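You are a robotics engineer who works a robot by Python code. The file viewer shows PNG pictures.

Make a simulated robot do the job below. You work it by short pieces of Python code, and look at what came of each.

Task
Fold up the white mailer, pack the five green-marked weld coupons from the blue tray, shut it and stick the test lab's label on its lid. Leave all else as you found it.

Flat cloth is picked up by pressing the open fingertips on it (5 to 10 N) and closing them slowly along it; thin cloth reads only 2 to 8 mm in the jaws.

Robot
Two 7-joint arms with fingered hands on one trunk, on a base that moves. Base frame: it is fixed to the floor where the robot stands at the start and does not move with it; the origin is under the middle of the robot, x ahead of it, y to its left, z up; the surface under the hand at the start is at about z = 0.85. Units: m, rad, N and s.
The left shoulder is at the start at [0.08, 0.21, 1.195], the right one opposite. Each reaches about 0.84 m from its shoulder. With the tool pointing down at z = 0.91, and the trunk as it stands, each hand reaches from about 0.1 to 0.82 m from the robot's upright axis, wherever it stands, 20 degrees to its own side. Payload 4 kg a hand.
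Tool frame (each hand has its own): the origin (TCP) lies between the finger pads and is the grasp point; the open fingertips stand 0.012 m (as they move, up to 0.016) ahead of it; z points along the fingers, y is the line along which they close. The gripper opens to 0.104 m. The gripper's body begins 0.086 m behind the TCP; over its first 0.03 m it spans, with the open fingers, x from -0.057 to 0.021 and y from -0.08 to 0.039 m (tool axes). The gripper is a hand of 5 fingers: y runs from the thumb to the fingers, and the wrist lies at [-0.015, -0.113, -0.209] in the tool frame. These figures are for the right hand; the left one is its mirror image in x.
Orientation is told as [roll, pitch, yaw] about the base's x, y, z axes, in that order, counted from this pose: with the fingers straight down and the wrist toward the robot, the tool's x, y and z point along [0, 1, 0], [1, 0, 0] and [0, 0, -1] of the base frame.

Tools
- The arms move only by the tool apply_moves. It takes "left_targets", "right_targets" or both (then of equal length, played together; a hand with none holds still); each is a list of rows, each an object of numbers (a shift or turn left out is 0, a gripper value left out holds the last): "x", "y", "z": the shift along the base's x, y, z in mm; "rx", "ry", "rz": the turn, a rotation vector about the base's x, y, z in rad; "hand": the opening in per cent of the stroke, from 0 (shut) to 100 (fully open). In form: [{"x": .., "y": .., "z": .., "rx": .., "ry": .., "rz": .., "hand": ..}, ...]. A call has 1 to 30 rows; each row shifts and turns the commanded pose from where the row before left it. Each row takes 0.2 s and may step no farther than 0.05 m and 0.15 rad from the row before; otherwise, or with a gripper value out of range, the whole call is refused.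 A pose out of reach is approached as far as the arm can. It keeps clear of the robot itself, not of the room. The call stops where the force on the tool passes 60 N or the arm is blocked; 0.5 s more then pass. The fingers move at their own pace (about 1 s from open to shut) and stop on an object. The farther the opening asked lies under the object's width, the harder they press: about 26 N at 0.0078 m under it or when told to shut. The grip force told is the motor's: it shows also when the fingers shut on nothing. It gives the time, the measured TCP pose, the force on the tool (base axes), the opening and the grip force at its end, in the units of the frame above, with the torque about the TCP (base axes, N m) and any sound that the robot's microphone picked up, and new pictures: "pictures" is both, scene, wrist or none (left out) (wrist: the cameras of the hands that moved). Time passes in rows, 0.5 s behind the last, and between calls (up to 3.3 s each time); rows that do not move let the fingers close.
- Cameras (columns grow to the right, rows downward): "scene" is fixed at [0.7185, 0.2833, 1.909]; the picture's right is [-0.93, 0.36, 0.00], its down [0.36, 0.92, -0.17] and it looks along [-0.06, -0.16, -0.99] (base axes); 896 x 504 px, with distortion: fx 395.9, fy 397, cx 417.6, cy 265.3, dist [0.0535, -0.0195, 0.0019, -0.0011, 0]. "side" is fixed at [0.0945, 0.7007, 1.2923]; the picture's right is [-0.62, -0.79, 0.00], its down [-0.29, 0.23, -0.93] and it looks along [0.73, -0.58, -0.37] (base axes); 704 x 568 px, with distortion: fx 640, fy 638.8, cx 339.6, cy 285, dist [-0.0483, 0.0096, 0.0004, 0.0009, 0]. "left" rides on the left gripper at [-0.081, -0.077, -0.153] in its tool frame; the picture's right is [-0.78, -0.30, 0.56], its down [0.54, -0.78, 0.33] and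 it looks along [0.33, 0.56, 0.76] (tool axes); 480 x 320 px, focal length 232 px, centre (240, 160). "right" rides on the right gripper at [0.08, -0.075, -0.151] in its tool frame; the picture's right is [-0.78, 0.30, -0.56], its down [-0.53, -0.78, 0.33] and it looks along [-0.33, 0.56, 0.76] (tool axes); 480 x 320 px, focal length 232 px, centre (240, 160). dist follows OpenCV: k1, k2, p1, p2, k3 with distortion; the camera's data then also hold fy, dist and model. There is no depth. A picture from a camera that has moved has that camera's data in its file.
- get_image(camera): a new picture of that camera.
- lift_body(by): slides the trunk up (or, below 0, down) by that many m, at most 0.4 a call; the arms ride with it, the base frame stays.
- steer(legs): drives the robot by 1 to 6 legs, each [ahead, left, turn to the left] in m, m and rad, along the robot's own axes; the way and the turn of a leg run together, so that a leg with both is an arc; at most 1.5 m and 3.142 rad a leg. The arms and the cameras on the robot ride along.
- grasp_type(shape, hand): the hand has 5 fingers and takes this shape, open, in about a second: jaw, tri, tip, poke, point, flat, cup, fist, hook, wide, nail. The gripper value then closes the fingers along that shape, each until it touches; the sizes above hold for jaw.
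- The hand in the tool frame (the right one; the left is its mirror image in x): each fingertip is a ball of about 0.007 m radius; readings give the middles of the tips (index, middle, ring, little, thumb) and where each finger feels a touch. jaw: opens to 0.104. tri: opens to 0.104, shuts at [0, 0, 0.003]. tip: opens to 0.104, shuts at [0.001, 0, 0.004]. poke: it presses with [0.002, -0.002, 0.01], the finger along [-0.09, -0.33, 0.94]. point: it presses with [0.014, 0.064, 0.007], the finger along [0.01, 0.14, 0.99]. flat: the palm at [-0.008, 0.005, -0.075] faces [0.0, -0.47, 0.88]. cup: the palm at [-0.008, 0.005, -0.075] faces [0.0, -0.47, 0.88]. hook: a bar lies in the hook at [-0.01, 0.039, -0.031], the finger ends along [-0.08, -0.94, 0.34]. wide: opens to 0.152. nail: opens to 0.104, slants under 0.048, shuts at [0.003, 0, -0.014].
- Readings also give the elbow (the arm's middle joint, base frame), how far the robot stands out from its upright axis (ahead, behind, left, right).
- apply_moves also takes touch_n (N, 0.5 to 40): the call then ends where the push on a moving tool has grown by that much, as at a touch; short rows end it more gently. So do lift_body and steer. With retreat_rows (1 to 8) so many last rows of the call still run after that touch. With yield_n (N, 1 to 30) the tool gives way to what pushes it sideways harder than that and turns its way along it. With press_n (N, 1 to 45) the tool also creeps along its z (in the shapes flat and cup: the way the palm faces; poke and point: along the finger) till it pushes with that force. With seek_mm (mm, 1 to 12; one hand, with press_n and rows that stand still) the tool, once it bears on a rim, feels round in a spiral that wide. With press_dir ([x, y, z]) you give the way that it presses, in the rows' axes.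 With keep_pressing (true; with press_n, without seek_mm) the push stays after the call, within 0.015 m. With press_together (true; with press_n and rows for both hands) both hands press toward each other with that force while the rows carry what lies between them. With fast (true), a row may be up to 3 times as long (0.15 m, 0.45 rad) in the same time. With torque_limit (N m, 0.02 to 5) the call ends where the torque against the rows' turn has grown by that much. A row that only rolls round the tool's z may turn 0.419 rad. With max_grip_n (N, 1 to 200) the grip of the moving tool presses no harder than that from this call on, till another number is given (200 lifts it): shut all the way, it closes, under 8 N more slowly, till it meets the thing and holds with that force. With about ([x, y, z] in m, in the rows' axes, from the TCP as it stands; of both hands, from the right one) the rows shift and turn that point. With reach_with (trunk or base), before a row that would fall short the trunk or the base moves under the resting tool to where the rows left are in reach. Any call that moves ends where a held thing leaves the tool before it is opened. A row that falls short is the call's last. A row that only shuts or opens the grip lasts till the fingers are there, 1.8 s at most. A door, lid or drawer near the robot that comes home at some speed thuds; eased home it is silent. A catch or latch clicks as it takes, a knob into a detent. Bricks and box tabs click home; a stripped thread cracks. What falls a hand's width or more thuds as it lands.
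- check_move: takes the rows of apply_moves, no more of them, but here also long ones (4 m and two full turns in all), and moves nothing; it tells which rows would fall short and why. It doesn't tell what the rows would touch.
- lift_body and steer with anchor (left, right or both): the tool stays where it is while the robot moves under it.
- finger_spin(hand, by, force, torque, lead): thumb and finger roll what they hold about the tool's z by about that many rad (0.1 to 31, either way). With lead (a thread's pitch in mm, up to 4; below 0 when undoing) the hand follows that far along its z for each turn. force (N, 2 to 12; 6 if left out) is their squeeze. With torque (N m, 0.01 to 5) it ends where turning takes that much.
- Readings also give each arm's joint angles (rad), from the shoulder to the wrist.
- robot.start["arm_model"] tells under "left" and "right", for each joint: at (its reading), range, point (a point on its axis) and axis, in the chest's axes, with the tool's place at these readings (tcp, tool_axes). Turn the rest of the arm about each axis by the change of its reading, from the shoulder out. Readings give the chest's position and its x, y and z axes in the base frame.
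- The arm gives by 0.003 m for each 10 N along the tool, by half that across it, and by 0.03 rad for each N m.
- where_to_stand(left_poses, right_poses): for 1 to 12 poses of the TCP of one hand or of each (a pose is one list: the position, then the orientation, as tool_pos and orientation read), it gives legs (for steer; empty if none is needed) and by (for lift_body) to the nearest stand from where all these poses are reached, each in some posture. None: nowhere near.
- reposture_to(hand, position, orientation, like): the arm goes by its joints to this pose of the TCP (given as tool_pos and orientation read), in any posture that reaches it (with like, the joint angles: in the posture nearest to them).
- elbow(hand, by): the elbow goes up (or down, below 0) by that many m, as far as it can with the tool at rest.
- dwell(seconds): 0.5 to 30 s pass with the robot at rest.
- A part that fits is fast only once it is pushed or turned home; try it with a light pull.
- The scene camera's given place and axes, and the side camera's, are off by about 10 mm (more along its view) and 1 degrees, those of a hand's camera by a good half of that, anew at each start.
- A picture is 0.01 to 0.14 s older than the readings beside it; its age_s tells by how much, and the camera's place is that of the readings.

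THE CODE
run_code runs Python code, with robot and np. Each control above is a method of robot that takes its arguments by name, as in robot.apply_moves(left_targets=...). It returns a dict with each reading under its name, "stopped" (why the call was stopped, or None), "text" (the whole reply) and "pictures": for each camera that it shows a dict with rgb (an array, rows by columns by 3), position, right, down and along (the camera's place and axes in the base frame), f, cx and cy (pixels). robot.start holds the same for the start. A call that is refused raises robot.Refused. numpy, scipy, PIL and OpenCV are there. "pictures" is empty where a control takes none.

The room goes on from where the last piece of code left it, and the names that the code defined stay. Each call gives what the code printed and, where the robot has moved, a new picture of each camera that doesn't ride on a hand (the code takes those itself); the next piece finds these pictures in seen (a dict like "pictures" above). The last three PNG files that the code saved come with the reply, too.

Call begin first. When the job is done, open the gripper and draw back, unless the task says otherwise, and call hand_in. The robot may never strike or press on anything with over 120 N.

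Request:
begin()

```text
The code runs in /workdir/runs/start0.
t: 0.0
left_tool_pos: [0.4903, 0.0903, 1.015]
left_orientation: [0.0, 0.001, -0.001]
left_contact_force: [0.3, 0.8, 0.7]
left_wrist_torque: [-0.01, 0.01, -0.02]
left_width: 0.1039
left_grasp_force: 0.3
left_shape: jaw
left_fingertips: [[-0.0066, 0.058, 0.0027], [0.0117, 0.0588, 0.0042], [0.0283, 0.0603, 0.0002], [0.0429, 0.057, -0.0194], [-0.0003, -0.0598, 0.0018]]
left_joint angles: [-0.243, 0.712, -0.117, 1.909, -0.15, -2.0, 0.251]
left_elbow: [0.2552, 0.1683, 0.9539]
right_tool_pos: [0.5185, -0.3107, 1.0676]
right_orientation: [0.002, 0.002, 0.0]
right_contact_force: [0.1, 0.9, 0.5]
right_wrist_torque: [0.01, 0.02, -0.01]
right_width: 0.1036
right_grasp_force: 0.1
right_shape: jaw
right_fingertips: [[0.0062, 0.0572, 0.0035], [-0.011, 0.0603, 0.0042], [-0.0277, 0.0592, -0.0003], [-0.0429, 0.0567, -0.0183], [-0.0002, -0.0589, 0.0021]]
right_joint angles: [0.531, 0.951, -0.237, 1.759, 0.431, -2.012, -0.003]
right_elbow: [0.2821, -0.3303, 1.0066]
trunk travel left (down, up): [-0.57, 0.27]
robot x, y, heading: [0.0003, 0.0012, 0.003]
stands out: [0.594, 0.27, 0.287, 0.394]
chest position: [0.0032, -0.0008, 1.195]
chest axes: [[1.0, 0.0, -0.0027], [0.0, 1.0, 0.0007], [0.0027, -0.0007, 1.0]]
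at 0 s; pictures: scene, side
```

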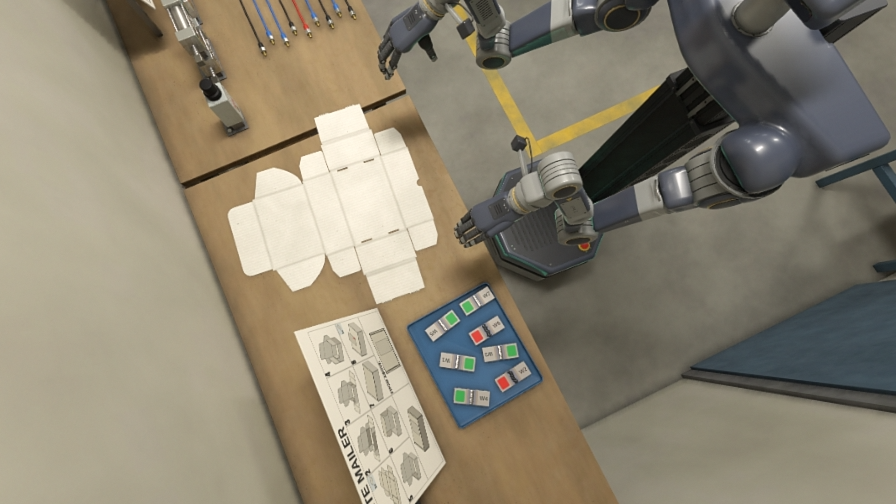

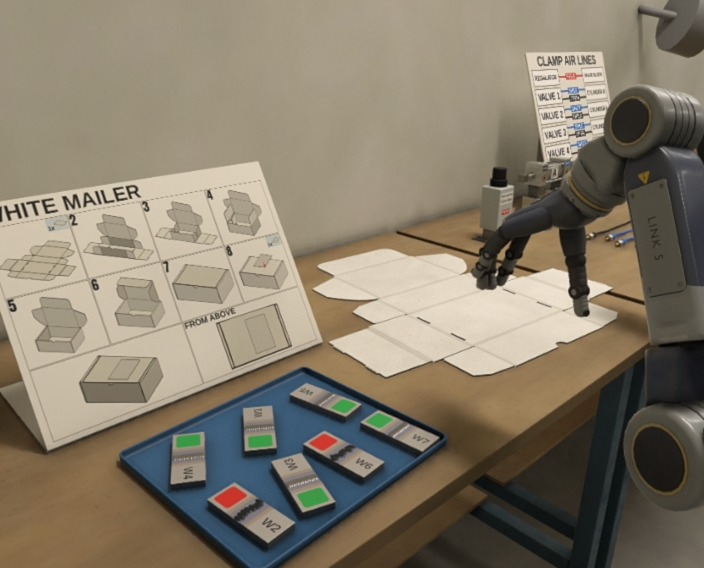

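```python
import cv2, numpy as np
from PIL import Image
print(robot.start.keys())
print({k:(v if k!='rgb' else v.shape) for k,v in robot.start['pictures']['scene'].items()})
def save(p,name,crop=None,s=2):
    a=p['rgb'] if isinstance(p,dict) else p
    if crop: a=a[crop[1]:crop[3],crop[0]:crop[2]]
    a=cv2.resize(np.ascontiguousarray(a),None,fx=s,fy=s,interpolation=cv2.INTER_CUBIC)
    Image.fromarray(a).save(name)
S0=robot.start['pictures']
save(S0['side'],'a.png',(0,150,340,460),4)
l=robot.get_image(camera='left'); r=robot.get_image(camera='right')
print(l.keys()); print(l['text'])
save(np.hstack([l['pictures']['left']['rgb'],r['pictures']['right']['rgb']]),'b.png',None,2)
save(S0['scene'],'c.png',(200,80,480,330),5)
print(robot.start['arm_model'])
```

```text
dict_keys(['stopped', 'text', 't', 'left_tool_pos', 'left_orientation', 'left_contact_force', 'left_wrist_torque', 'left_width', 'left_grasp_force', 'left_shape', 'left_fingertips', 'left_joint angles', 'left_elbow', 'right_tool_pos', 'right_orientation', 'right_contact_force', 'right_wrist_torque', 'right_width', 'right_grasp_force', 'right_shape', 'right_fingertips', 'right_joint angles', 'right_elbow', 'trunk travel left (down, up)', 'robot x, y, heading', 'stands out', 'chest position', 'chest axes', 'pictures', 'arm_model'])
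{'position': array([0.7185, 0.2833, 1.909 ]), 'right': array([-0.9318,  0.363 ,  0.    ]), 'down': array([ 0.3577,  0.9182, -0.1703]), 'along': array([-0.0618, -0.1587, -0.9854]), 'f': 395.9, 'cx': 417.6, 'cy': 265.3, 'fy': 397.0, 'dist': array([ 0.0535, -0.0195,  0.0019, -0.0011,  0.    ]), 'model': 'radial', 'age_s': 0.046, 'rgb': (504, 896, 3)}
dict_keys(['stopped', 'text', 'taken', 'pictures'])
taken
{'left': {'at': [-0.2433, 0.71175, -0.11746, 1.90991, -0.1494, -2.00085, 0.25098], 'range': [[-1.8675, 1.8675], [-1.15192, 2.16421], [-2.56563, 2.56563], [0.03491, 2.56563], [-2.86234, 2.86234], [-2.00713, 2.00713], [-3.00197, 3.00197]], 'point': [[0.0766, 0.2109, 0.0702], [0.0767, 0.2109, 0.0002], [0.134, 0.1967, -0.0678], [0.2536, 0.1694, -0.2395], [0.28, 0.1527, -0.1465], [0.3714, 0.1068, 0.03], [0.4138, 0.1068, -0.0258]], 'axis': [[-0.0027, 0.0007, 1.0], [-0.2409, -0.9705, 0.0001], [-0.636, 0.1579, 0.7553], [-0.3251, -0.9426, -0.0767], [-0.4485, 0.2251, -0.865], [-0.1976, -0.9688, -0.1496], [-0.6054, 0.0005, 0.7959]], 'slides': [False, False, False, False, False, False, False], 'tcp': [0.4858, 0.0917, -0.1788], 'tool_axes': [[-0.0001, 1.0, -0.0007], [1.0, 0.0001, 0.0045], [0.0045, -0.0007, -1.0]]}, 'right': {'at': [0.52988, 0.95173, -0.23649, 1.75894, 0.43179, -2.01289, -0.00419], 'range': [[-1.8675, 1.8675], [-1.15192, 2.16421], [-2.56563, 2.56563], [0.03491, 2.56563], [-2.86234, 2.86234], [-2.00713, 2.00713], [-3.00197, 3.00197]], 'point': [[0.0766, -0.2091, 0.0705], [0.0767, -0.2091, 0.0005], [0.1401, -0.2462, -0.0516], [0.276, -0.3311, -0.1888], [0.3041, -0.3231, -0.0952], [0.3981, -0.3239, 0.0859], [0.4405, -0.3239, 0.0301]], 'axis': [[0.0027, -0.0007, -1.0], [-0.5055, -0.8628, -0.0007], [0.7043, -0.4121, -0.578], [-0.3746, -0.9074, 0.1905], [0.4607, -0.0039, 0.8876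], [-0.0035, -1.0, -0.0026], [0.6052, 0.0, -0.7961]], 'slides': [False, False, False, False, False, False, False], 'tcp': [0.5124, -0.3089, -0.1229], 'tool_axes': [[0.0001, 1.0, 0.0], [1.0, -0.0001, 0.0043], [0.0043, 0.0, -1.0]]}}
at 0 s; pictures: a.png, b.png, c.png
```

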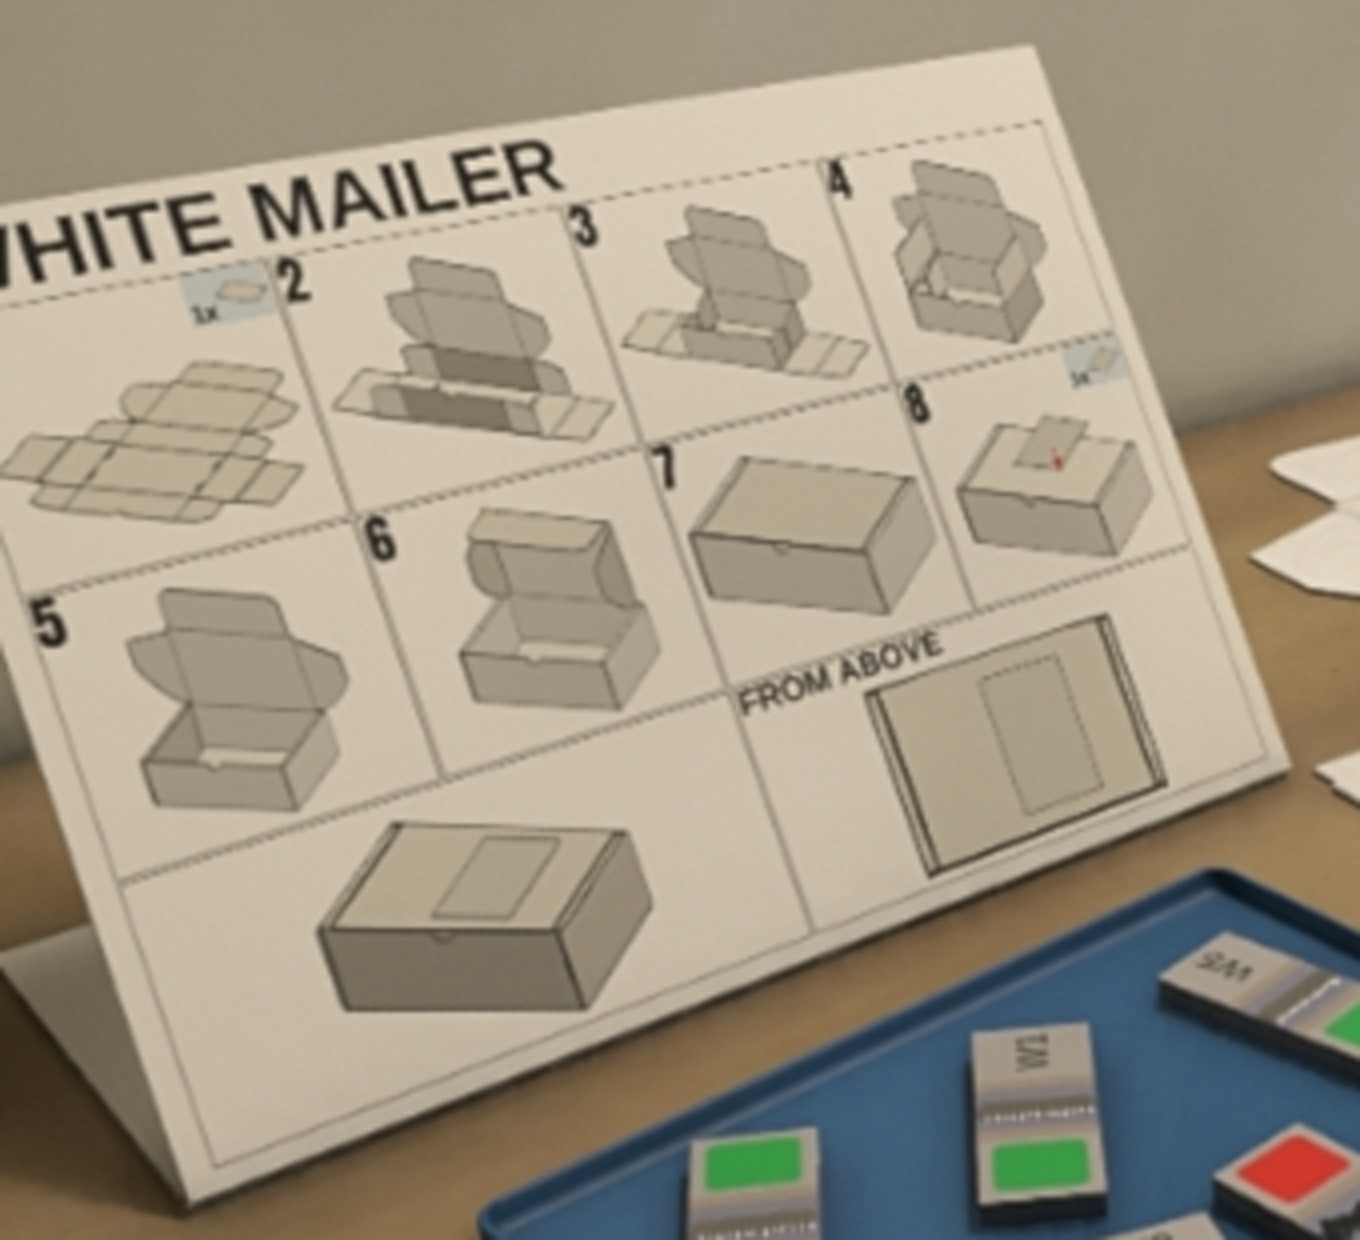

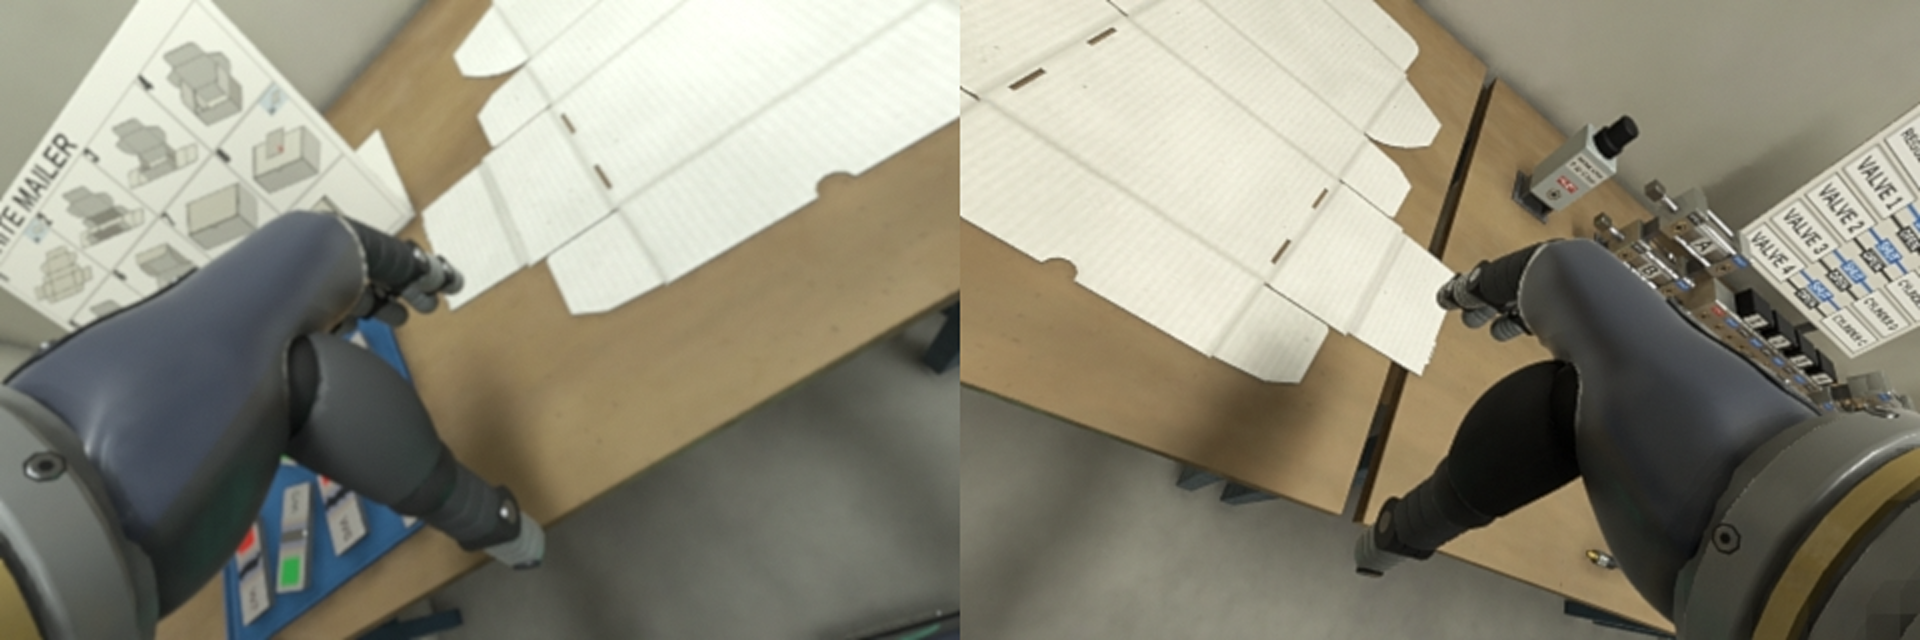

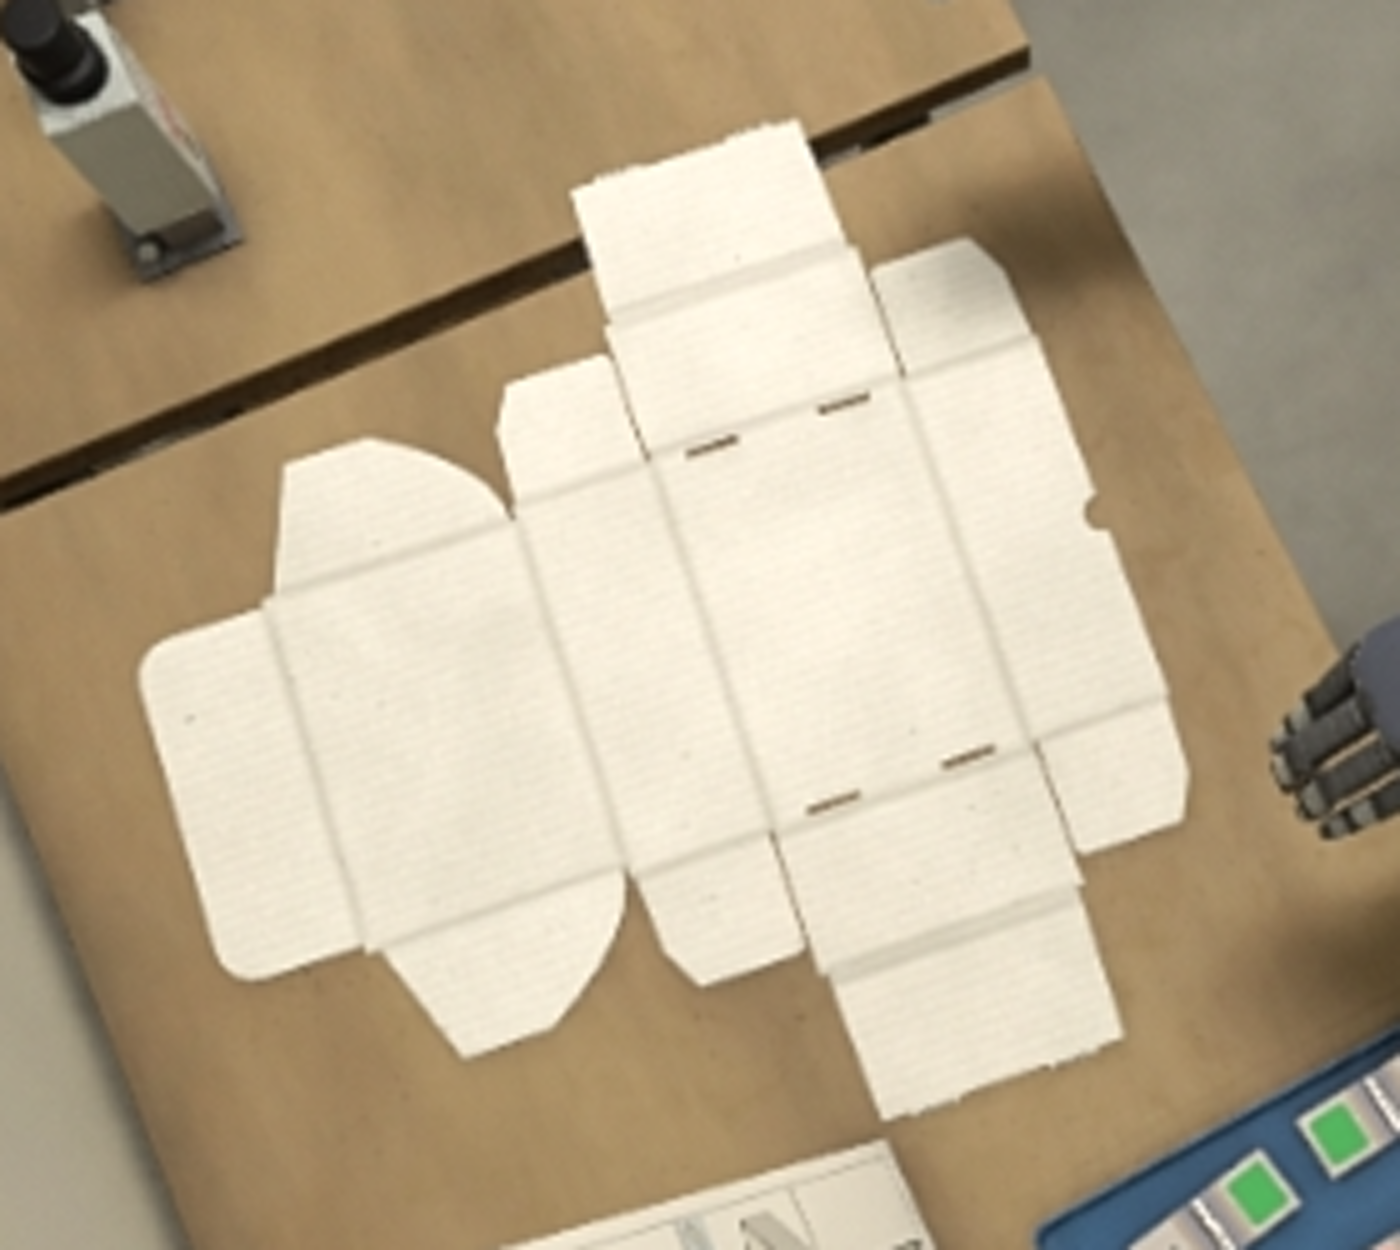

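```python
from scipy.spatial.transform import Rotation as Rot
def camK(p):
    return np.array([[p['f'],0,p['cx']],[0,p.get('fy',p['f']),p['cy']],[0,0,1.]]), np.array(p.get('dist',np.zeros(5)),float)
def camR(p): return np.array([p['right'],p['down'],p['along']],float)
def proj(p,P):
    P=np.atleast_2d(np.array(P,float)); K,d=camK(p)
    Q=(P-p['position'])@camR(p).T
    x=Q[:,0]/Q[:,2]; y=Q[:,1]/Q[:,2]; r2=x*x+y*y
    k=1+d[0]*r2+d[1]*r2**2+d[4]*r2**3
    xd=x*k+2*d[2]*x*y+d[3]*(r2+2*x*x); yd=y*k+d[2]*(r2+2*y*y)+2*d[3]*x*y
    uv=np.stack([K[0,0]*xd+K[0,2],K[1,1]*yd+K[1,2]],1)
    uv[(Q[:,2]<=0.005)|(r2>3)]=-1e4
    return uv
def ray(p,uv):
    K,d=camK(p)
    n=cv2.undistortPoints(np.array(uv,float).reshape(-1,1,2),K,d).reshape(-1,2)
    v=np.c_[n,np.ones(len(n))]@camR(p)
    return v/np.linalg.norm(v,axis=1,keepdims=True)
def unproj(p,uv,z=0.85):
    v=ray(p,uv); t=(z-p['position'][2])/v[:,2]
    return p['position']+v*t[:,None]
def ortho(p,x0,x1,y0,y1,z=0.85,res=0.0005,grid=0.05):
    xs=np.arange(x1,x0,-res); ys=np.arange(y1,y0,-res)
    X,Y=np.meshgrid(xs,ys,indexing='ij')
    uv=proj(p,np.c_[X.ravel(),Y.ravel(),np.full(X.size,z)]).reshape(X.shape+(2,)).astype(np.float32)
    im=cv2.remap(p['rgb'],uv[...,0],uv[...,1],cv2.INTER_CUBIC)
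    if grid:
        for x in np.arange(np.ceil(x0/grid)*grid,x1,grid):
            r=int(round((x1-x)/res)); im[r:r+1,::3]=(255,0,0); cv2.putText(im,'%.2f'%x,(2,r-2),0,0.45,(255,0,0),1)
        for y in np.arange(np.ceil(y0/grid)*grid,y1,grid):
            c=int(round((y1-y)/res)); im[::3,c:c+1]=(255,0,0); cv2.putText(im,'%.2f'%y,(c+2,12),0,0.45,(255,0,0),1)
    return im
save(ortho(S0['scene'],0.35,1.15,-0.6,0.8,res=0.001,grid=0.1),'a.png',None,1)
L0=l['pictures']['left'];R0=r['pictures']['right']
save(ortho(L0,0.45,1.1,-0.4,0.3,res=0.0007),'b.png',None,1)
save(ortho(R0,0.45,1.1,-0.4,0.3,res=0.0007),'c.png',None,1)
```

```text
at 0 s; pictures: a.png, b.png, c.png
```

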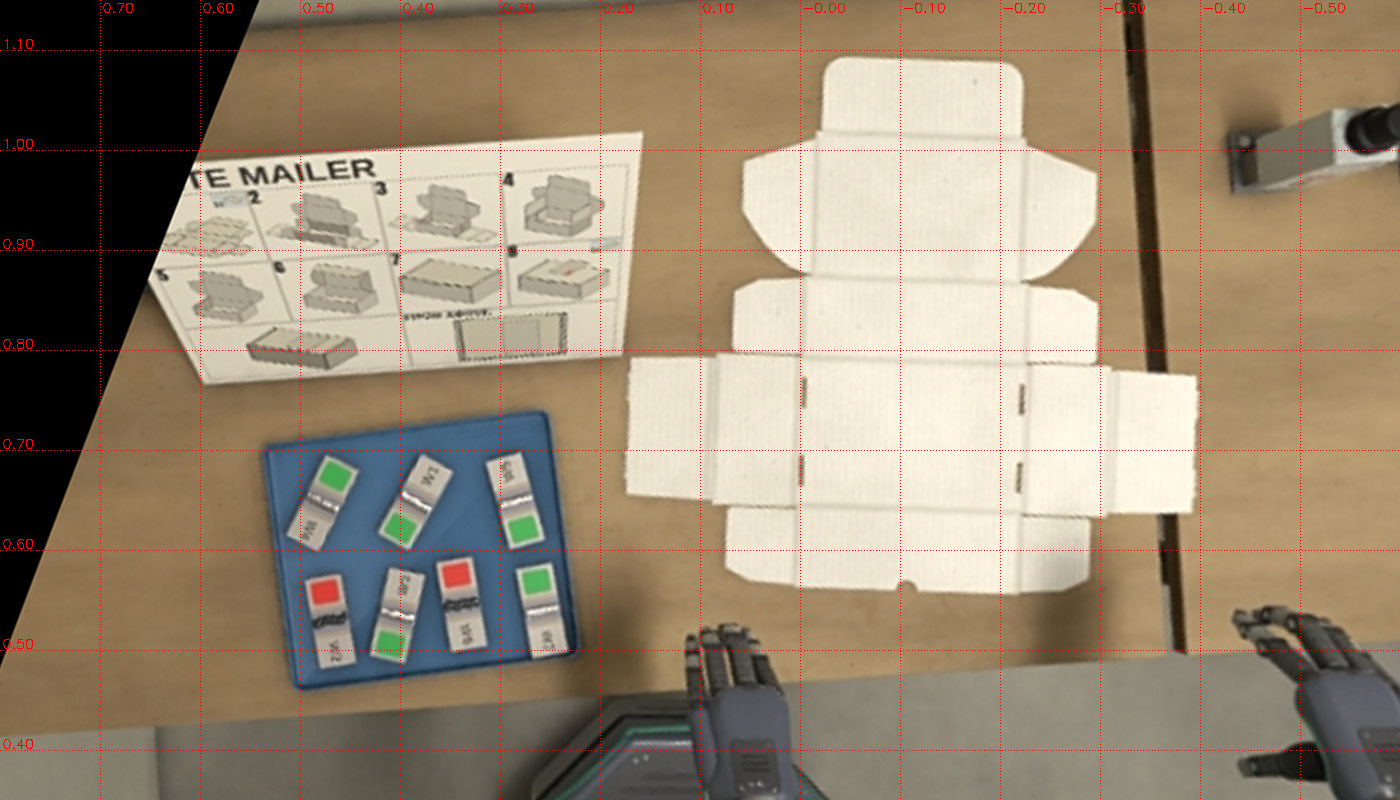

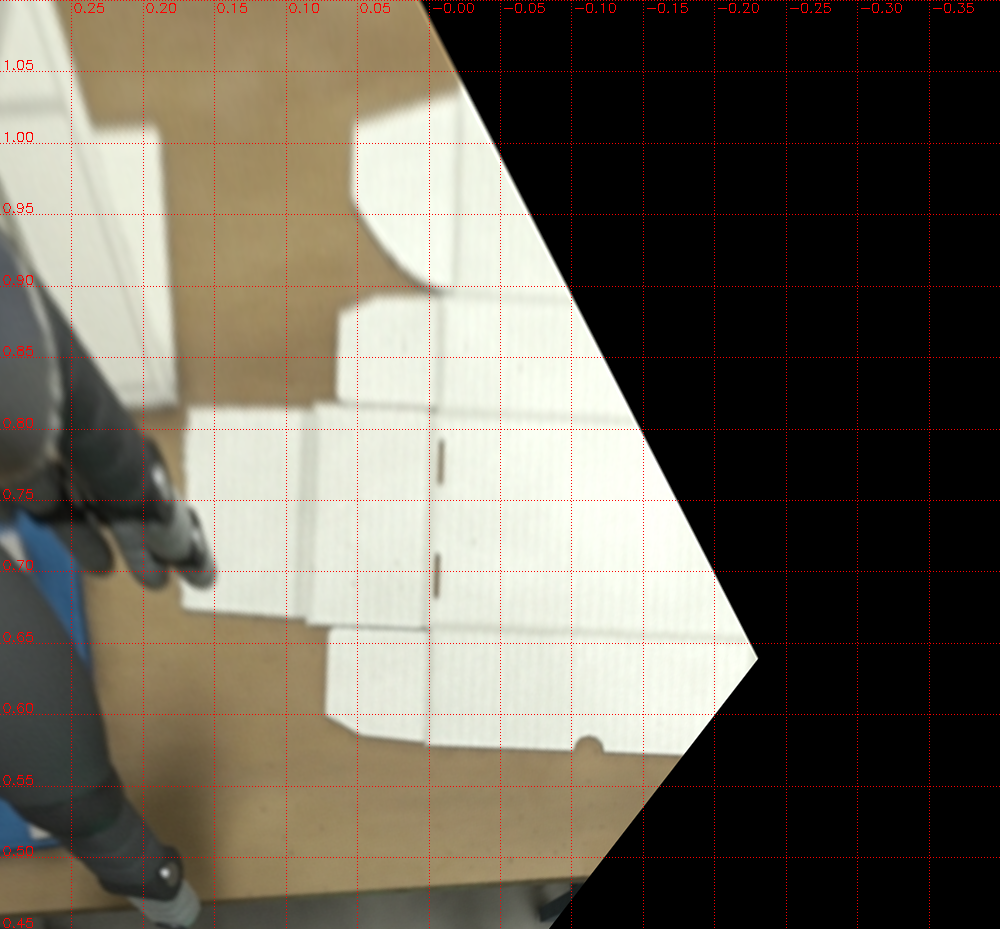

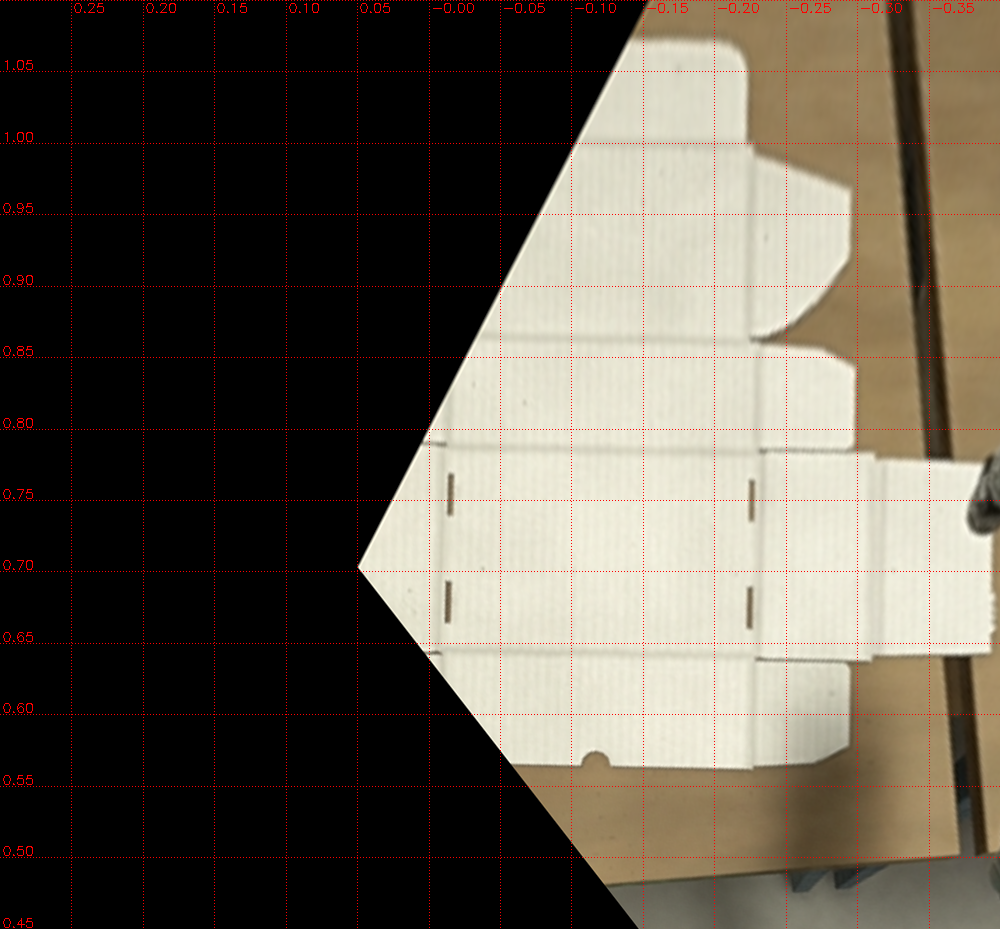

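```python
RZ=np.array([[0,1,0],[1,0,0],[0,0,-1.]]).T
def o2R(o): return Rot.from_euler('xyz',o).as_matrix()@RZ
def R2o(R): return Rot.from_matrix(R@RZ.T).as_euler('xyz')
def rv(v): return Rot.from_rotvec(np.array(v,float)).as_matrix()
def Rx(a): return rv([np.radians(a),0,0])
def Ry(a): return rv([0,np.radians(a),0])
def Rz(a): return rv([0,0,np.radians(a)])
ST=dict(robot.start)
def upd(r):
    global ST
    if 'left_tool_pos' in r or 'right_tool_pos' in r: ST.update({k:v for k,v in r.items()})
    return r
def pose(h): return np.array(ST[h+'_tool_pos'],float),o2R(ST[h+'_orientation'])
def brief(r,hs=('left','right')):
    s='t=%s stop=%s'%(r.get('t'),r.get('stopped'))
    for h in hs:
        s+='\n %s p=%s o=%s F=%s w=%s g=%s'%(h[0],np.round(r[h+'_tool_pos'],4).tolist(),np.round(np.degrees(r[h+'_orientation']),1).tolist(),r[h+'_contact_force'],r[h+'_width'],r[h+'_grasp_force'])
    known=('t:','left_tool','left_orient','left_contact','left_wrist','left_width','left_grasp','left_shape','left_fingertips','left_joint','left_elbow','right_tool','right_orient','right_contact','right_wrist','right_width','right_grasp','right_shape','right_fingertips','right_joint','right_elbow','trunk travel','robot x','stands out','chest')
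    for ln in r['text'].split('\n'):
        if not ln.startswith(known) and ln.strip(): s+='\n  > '+ln
    print(s)
def seg(p0,R0,p1,R1,step=0.04,rstep=0.13,n=None):
    d=np.array(p1)-p0; w=Rot.from_matrix(R1@R0.T).as_rotvec()
    if n is None: n=max(1,int(np.ceil(max(np.linalg.norm(d)/step,np.linalg.norm(w)/rstep))))
    return [dict(x=d[0]*1000/n,y=d[1]*1000/n,z=d[2]*1000/n,rx=w[0]/n,ry=w[1]/n,rz=w[2]/n) for _ in range(n)]
def rows_to(h,wps,step=0.04,rstep=0.13):
    p,R=pose(h); rows=[]
    for w in wps:
        p1=np.array(w[0],float) if w[0] is not None else p
        R1=w[1] if len(w)>1 and w[1] is not None else R
        rs=seg(p,R,p1,R1,step,rstep)
        if len(w)>2 and w[2] is not None:
            for q in rs: q['hand']=w[2]
        rows+=rs; p,R=p1,R1
    return [{k:float(v) for k,v in q.items()} for q in rows]
def play(L=None,R=None,quiet=False,**kw):
    n=max(len(L or []),len(R or []))
    if L: L=L+[{'x':0.0}]*(n-len(L))
    if R: R=R+[{'x':0.0}]*(n-len(R))
    for i in range(0,n,30):
        a={}
        if L: a['left_targets']=L[i:i+30]
        if R: a['right_targets']=R[i:i+30]
        r=upd(robot.apply_moves(**a,**kw))
        if r['stopped']: break
    if not quiet or r['stopped']: brief(r,[h for h,x in (('left',L),('right',R)) if x])
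    return r
def go(h,*wps,step=0.04,rstep=0.13,**kw):
    rows=rows_to(h,wps,step,rstep)
    return play(**{h[0].upper():rows},**kw)
def chk(h,*wps):
    p,R=pose(h); rows=[]
    for w in wps:
        p1=np.array(w[0],float) if w[0] is not None else p
        R1=w[1] if len(w)>1 and w[1] is not None else R
        rows+=seg(p,R,p1,R1,n=1); p,R=p1,R1
    r=robot.check_move(**{h+'_targets':[{k:float(v) for k,v in q.items()} for q in rows]})
    return r['text']
def img(c): return robot.get_image(camera=c)['pictures'][c]
print(chk('left',([0.45,0.3,1.2],Rz(60)@Ry(-30)@RZ)))
print(chk('left',([0.45,0.4,1.25],Rz(90)@Ry(-30)@RZ)))
print(chk('right',([0.45,-0.4,1.25],Rz(-90)@Ry(-30)@RZ)))
```

```text
every row is in reach
left fingertips at the last pose, as now bent (base frame): [[0.481, 0.342, 1.225], [0.467, 0.352, 1.225], [0.452, 0.36, 1.229], [0.433, 0.357, 1.244], [0.425, 0.257, 1.167]]
every row is in reach
left fingertips at the last pose, as now bent (base frame): [[0.456, 0.452, 1.275], [0.439, 0.454, 1.275], [0.422, 0.453, 1.279], [0.407, 0.44, 1.294], [0.45, 0.351, 1.217]]
right hand would fall short: row 1 (row 1: the arm would meet the robot's body; short by 0.1 m and 0.75 rad; another posture of the arm reaches the last pose; with reach_with the robot looks for a place from which the rows are in reach)
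right fingertips at the last pose, as now bent (base frame): [[0.455, -0.451, 1.278], [0.438, -0.452, 1.278], [0.421, -0.45, 1.281], [0.406, -0.439, 1.297], [0.449, -0.349, 1.22]]
at 0 s; pictures: scene, side
```

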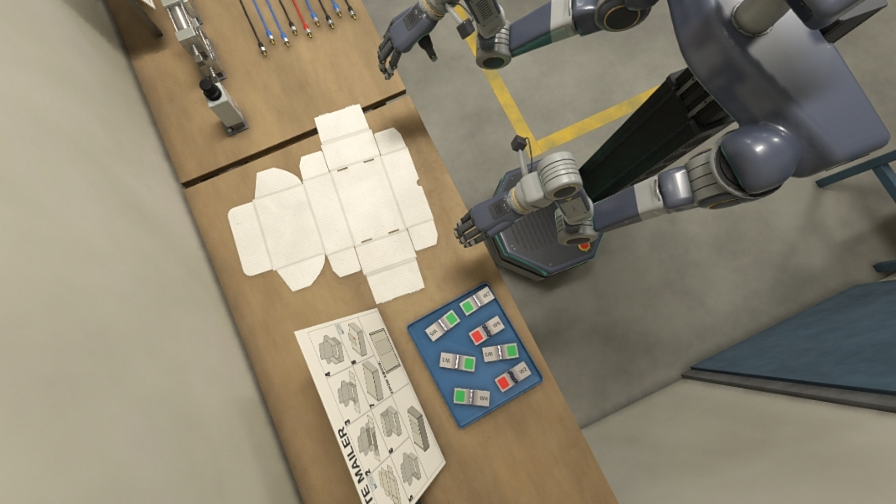

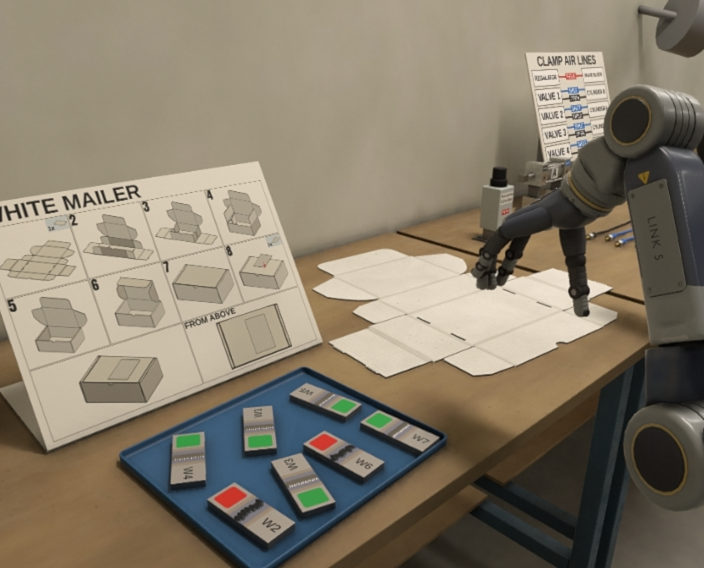

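```python
go('left',([0.49,0.12,1.15],Ry(-15)@RZ),([0.45,0.3,1.2],Rz(60)@Ry(-30)@RZ))
a=img('left')
go('left',([0.42,0.42,1.25],Rz(100)@Ry(-30)@RZ))
b=img('left')
save(np.hstack([a['rgb'],b['rgb']]),'a.png',None,2)
```

```text
t=3.1 stop=None
 l p=[0.4543, 0.2983, 1.1986] o=[0.3, -30.1, 59.8] F=[0.3, 0.4, -0.3] w=0.1039 g=0.1
  > left joints allow a turn about the tool's z of: [1.92, -1.92]
t=5.5 stop=None
 l p=[0.4177, 0.4227, 1.2501] o=[-0.4, -29.9, 100.3] F=[0.2, 0.2, -0.2] w=0.1039 g=0.1
  > left joints allow a turn about the tool's z of: [2.269, -1.222]
at 6 s; pictures: scene, side, a.png
```

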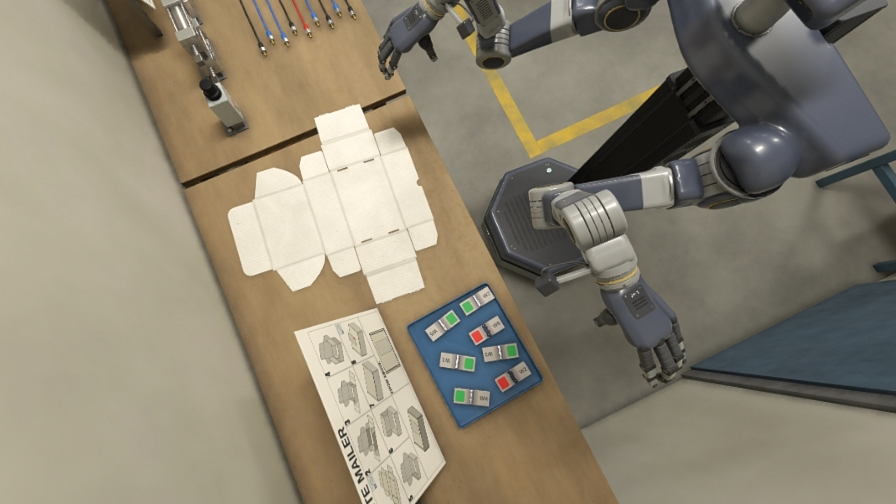

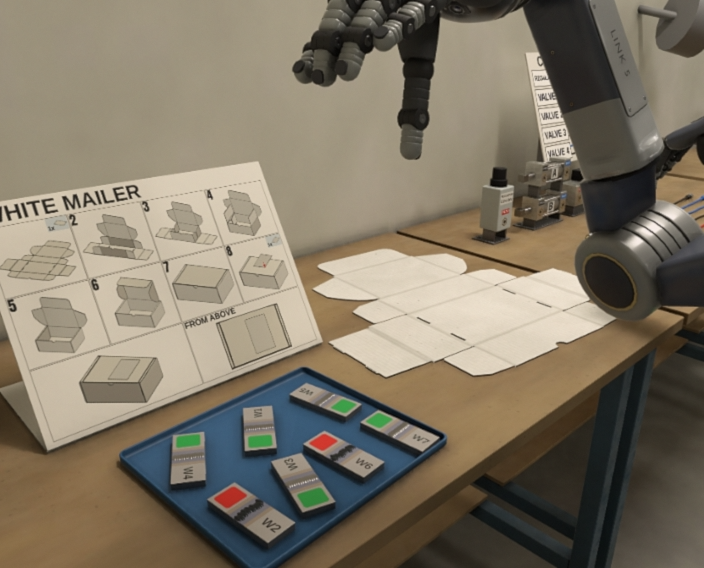

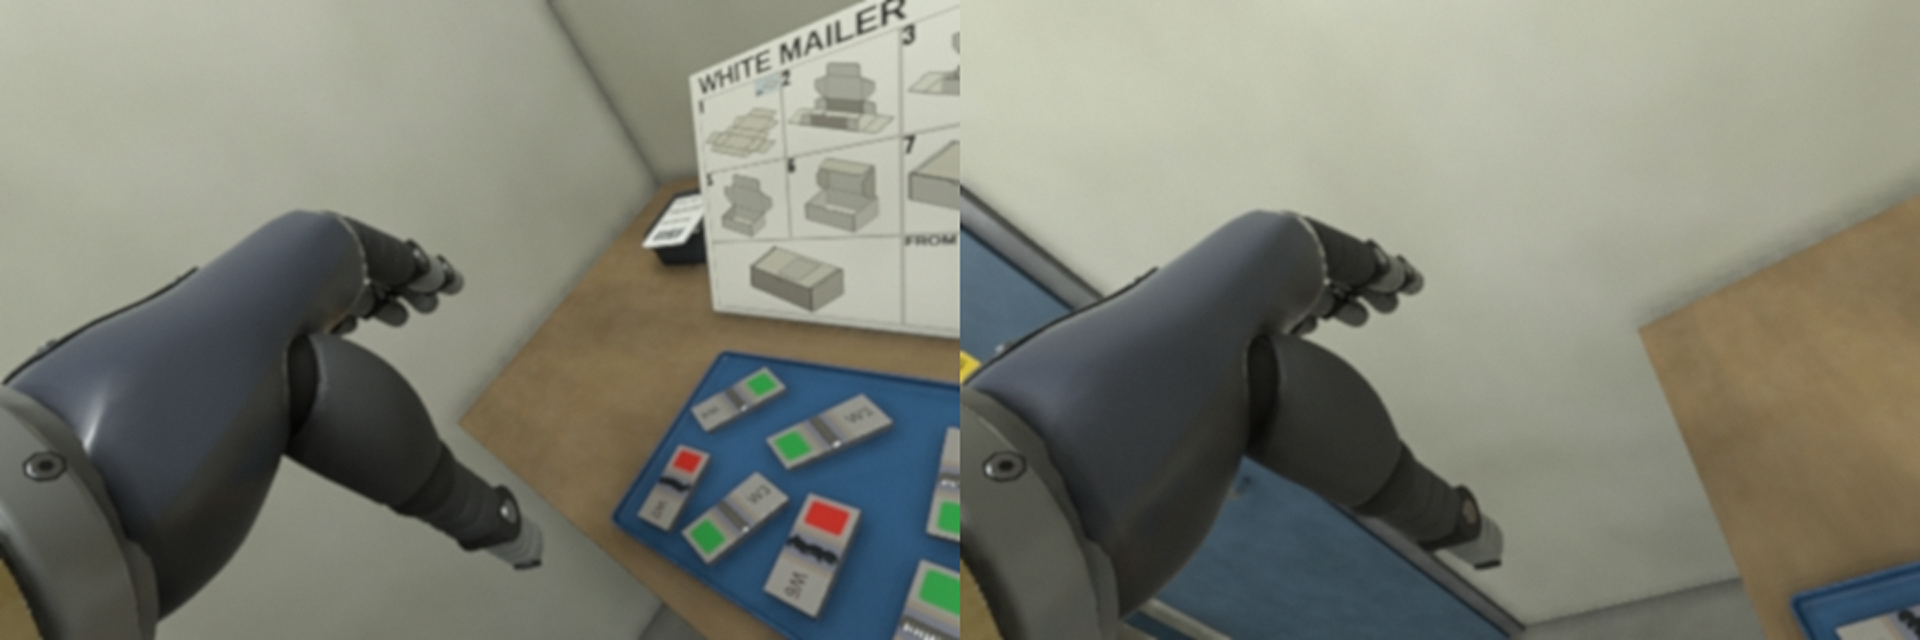

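```python
print(unproj(a,[[340,130],[230,212],[330,92]],0.85))
print(chk('left',([0.5,0.62,1.2],Rz(55)@Ry(-30)@RZ)))
print(chk('left',([0.5,0.62,1.2],Rz(55)@Ry(-30)@RZ),([0.58,0.72,1.1],Rz(55)@Ry(-30)@RZ)))
go('left',([0.5,0.62,1.2],Rz(55)@Ry(-30)@RZ))
b=img('left')
save(b,'a.png',None,3)
```

```text
[[0.86837871 0.74574982 0.85      ]
 [0.41034309 0.92366547 0.85      ]
 [1.09554128 0.98881784 0.85      ]]
every row is in reach
left fingertips at the last pose, as now bent (base frame): [[0.533, 0.659, 1.227], [0.52, 0.669, 1.227], [0.505, 0.678, 1.231], [0.486, 0.677, 1.246], [0.47, 0.579, 1.169]]
every row is in reach
left fingertips at the last pose, as now bent (base frame): [[0.613, 0.759, 1.127], [0.6, 0.769, 1.127], [0.585, 0.778, 1.131], [0.566, 0.777, 1.146], [0.55, 0.679, 1.069]]
t=7.5 stop=None
 l p=[0.4952, 0.6223, 1.1992] o=[0.1, -30.1, 55.1] F=[0.3, 0.2, -0.6] w=0.1039 g=0.0
  > left joints allow a turn about the tool's z of: [2.094, -2.094]
at 8 s; pictures: scene, side, a.png
```

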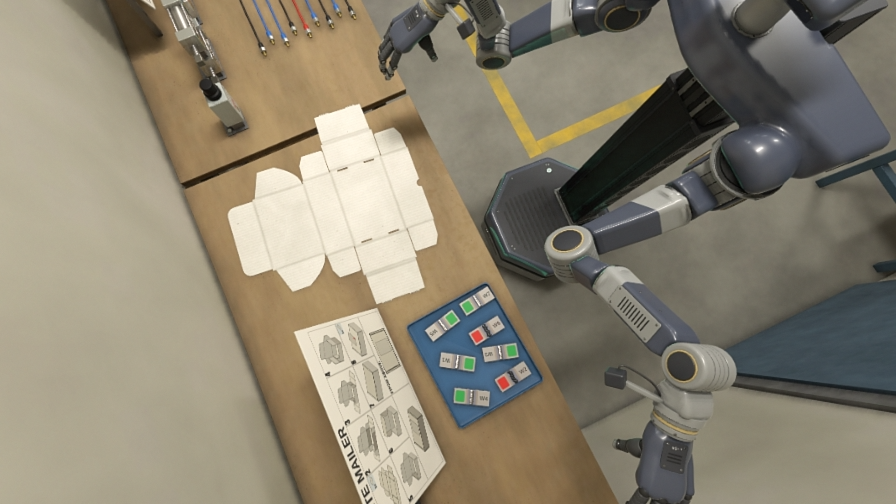

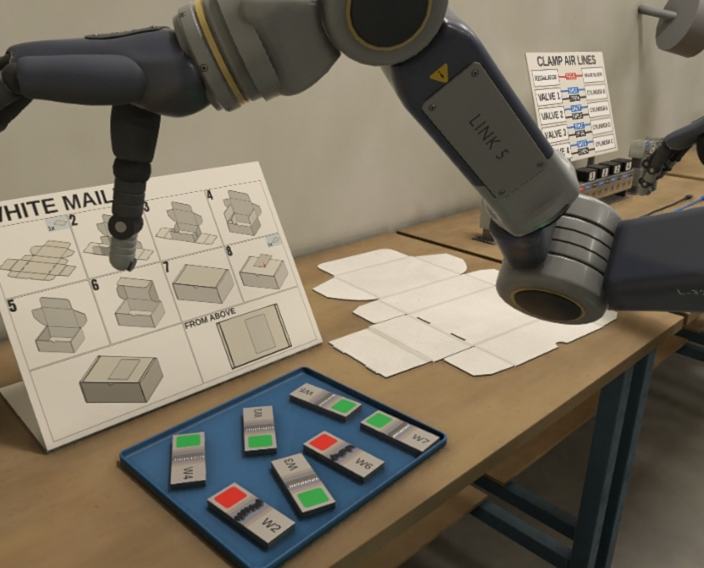

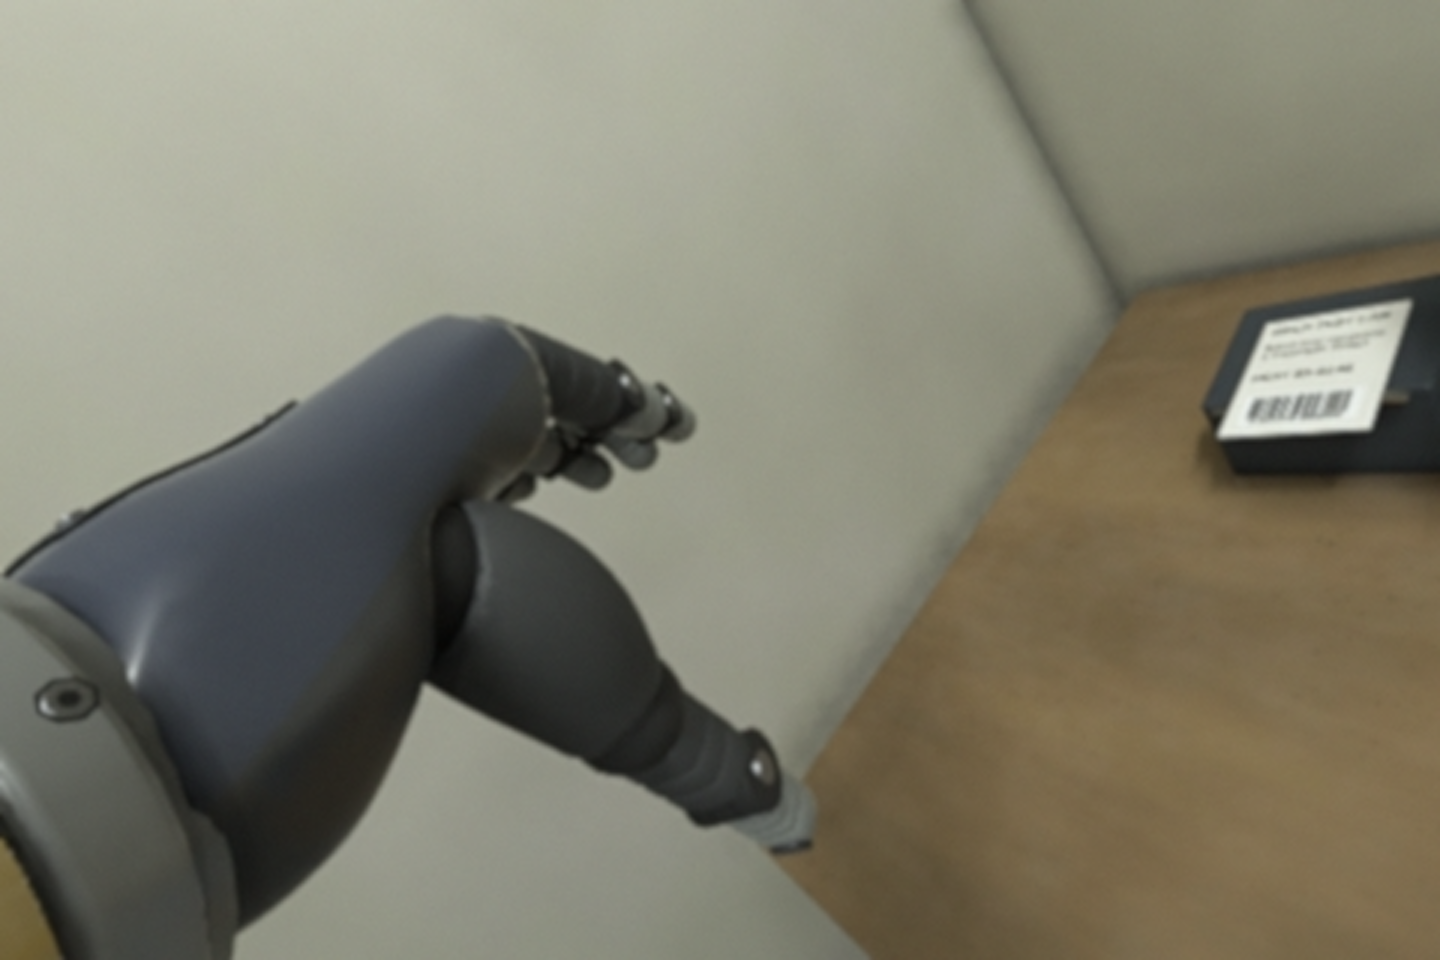

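```python
LB=[b]
go('left',([0.62,0.70,1.12],Rz(30)@Ry(-20)@RZ))
c=img('left'); LB.append(c)
save(c,'a.png',None,3)
go('left',([0.60,0.66,1.00],Rz(30)@Ry(-45)@RZ))
c=img('left'); LB.append(c)
save(c,'b.png',None,3)
print(ST['left_elbow'])
```

```text
t=9.1 stop=None
 l p=[0.6243, 0.6989, 1.1198] o=[-0.2, -19.8, 30.1] F=[0.5, -1.2, -0.5] w=0.1039 g=0.0
  > left joints allow a turn about the tool's z of: [0.349, -1.047]
t=11.0 stop=None
 l p=[0.6016, 0.6576, 1.0034] o=[0.5, -45.1, 29.6] F=[-0.1, 0.6, 1.1] w=0.1039 g=0.1
  > left joints allow a turn about the tool's z of: [1.745, -2.618]
[0.3247, 0.2664, 1.0302]
at 11 s; pictures: scene, side, a.png, b.png
```

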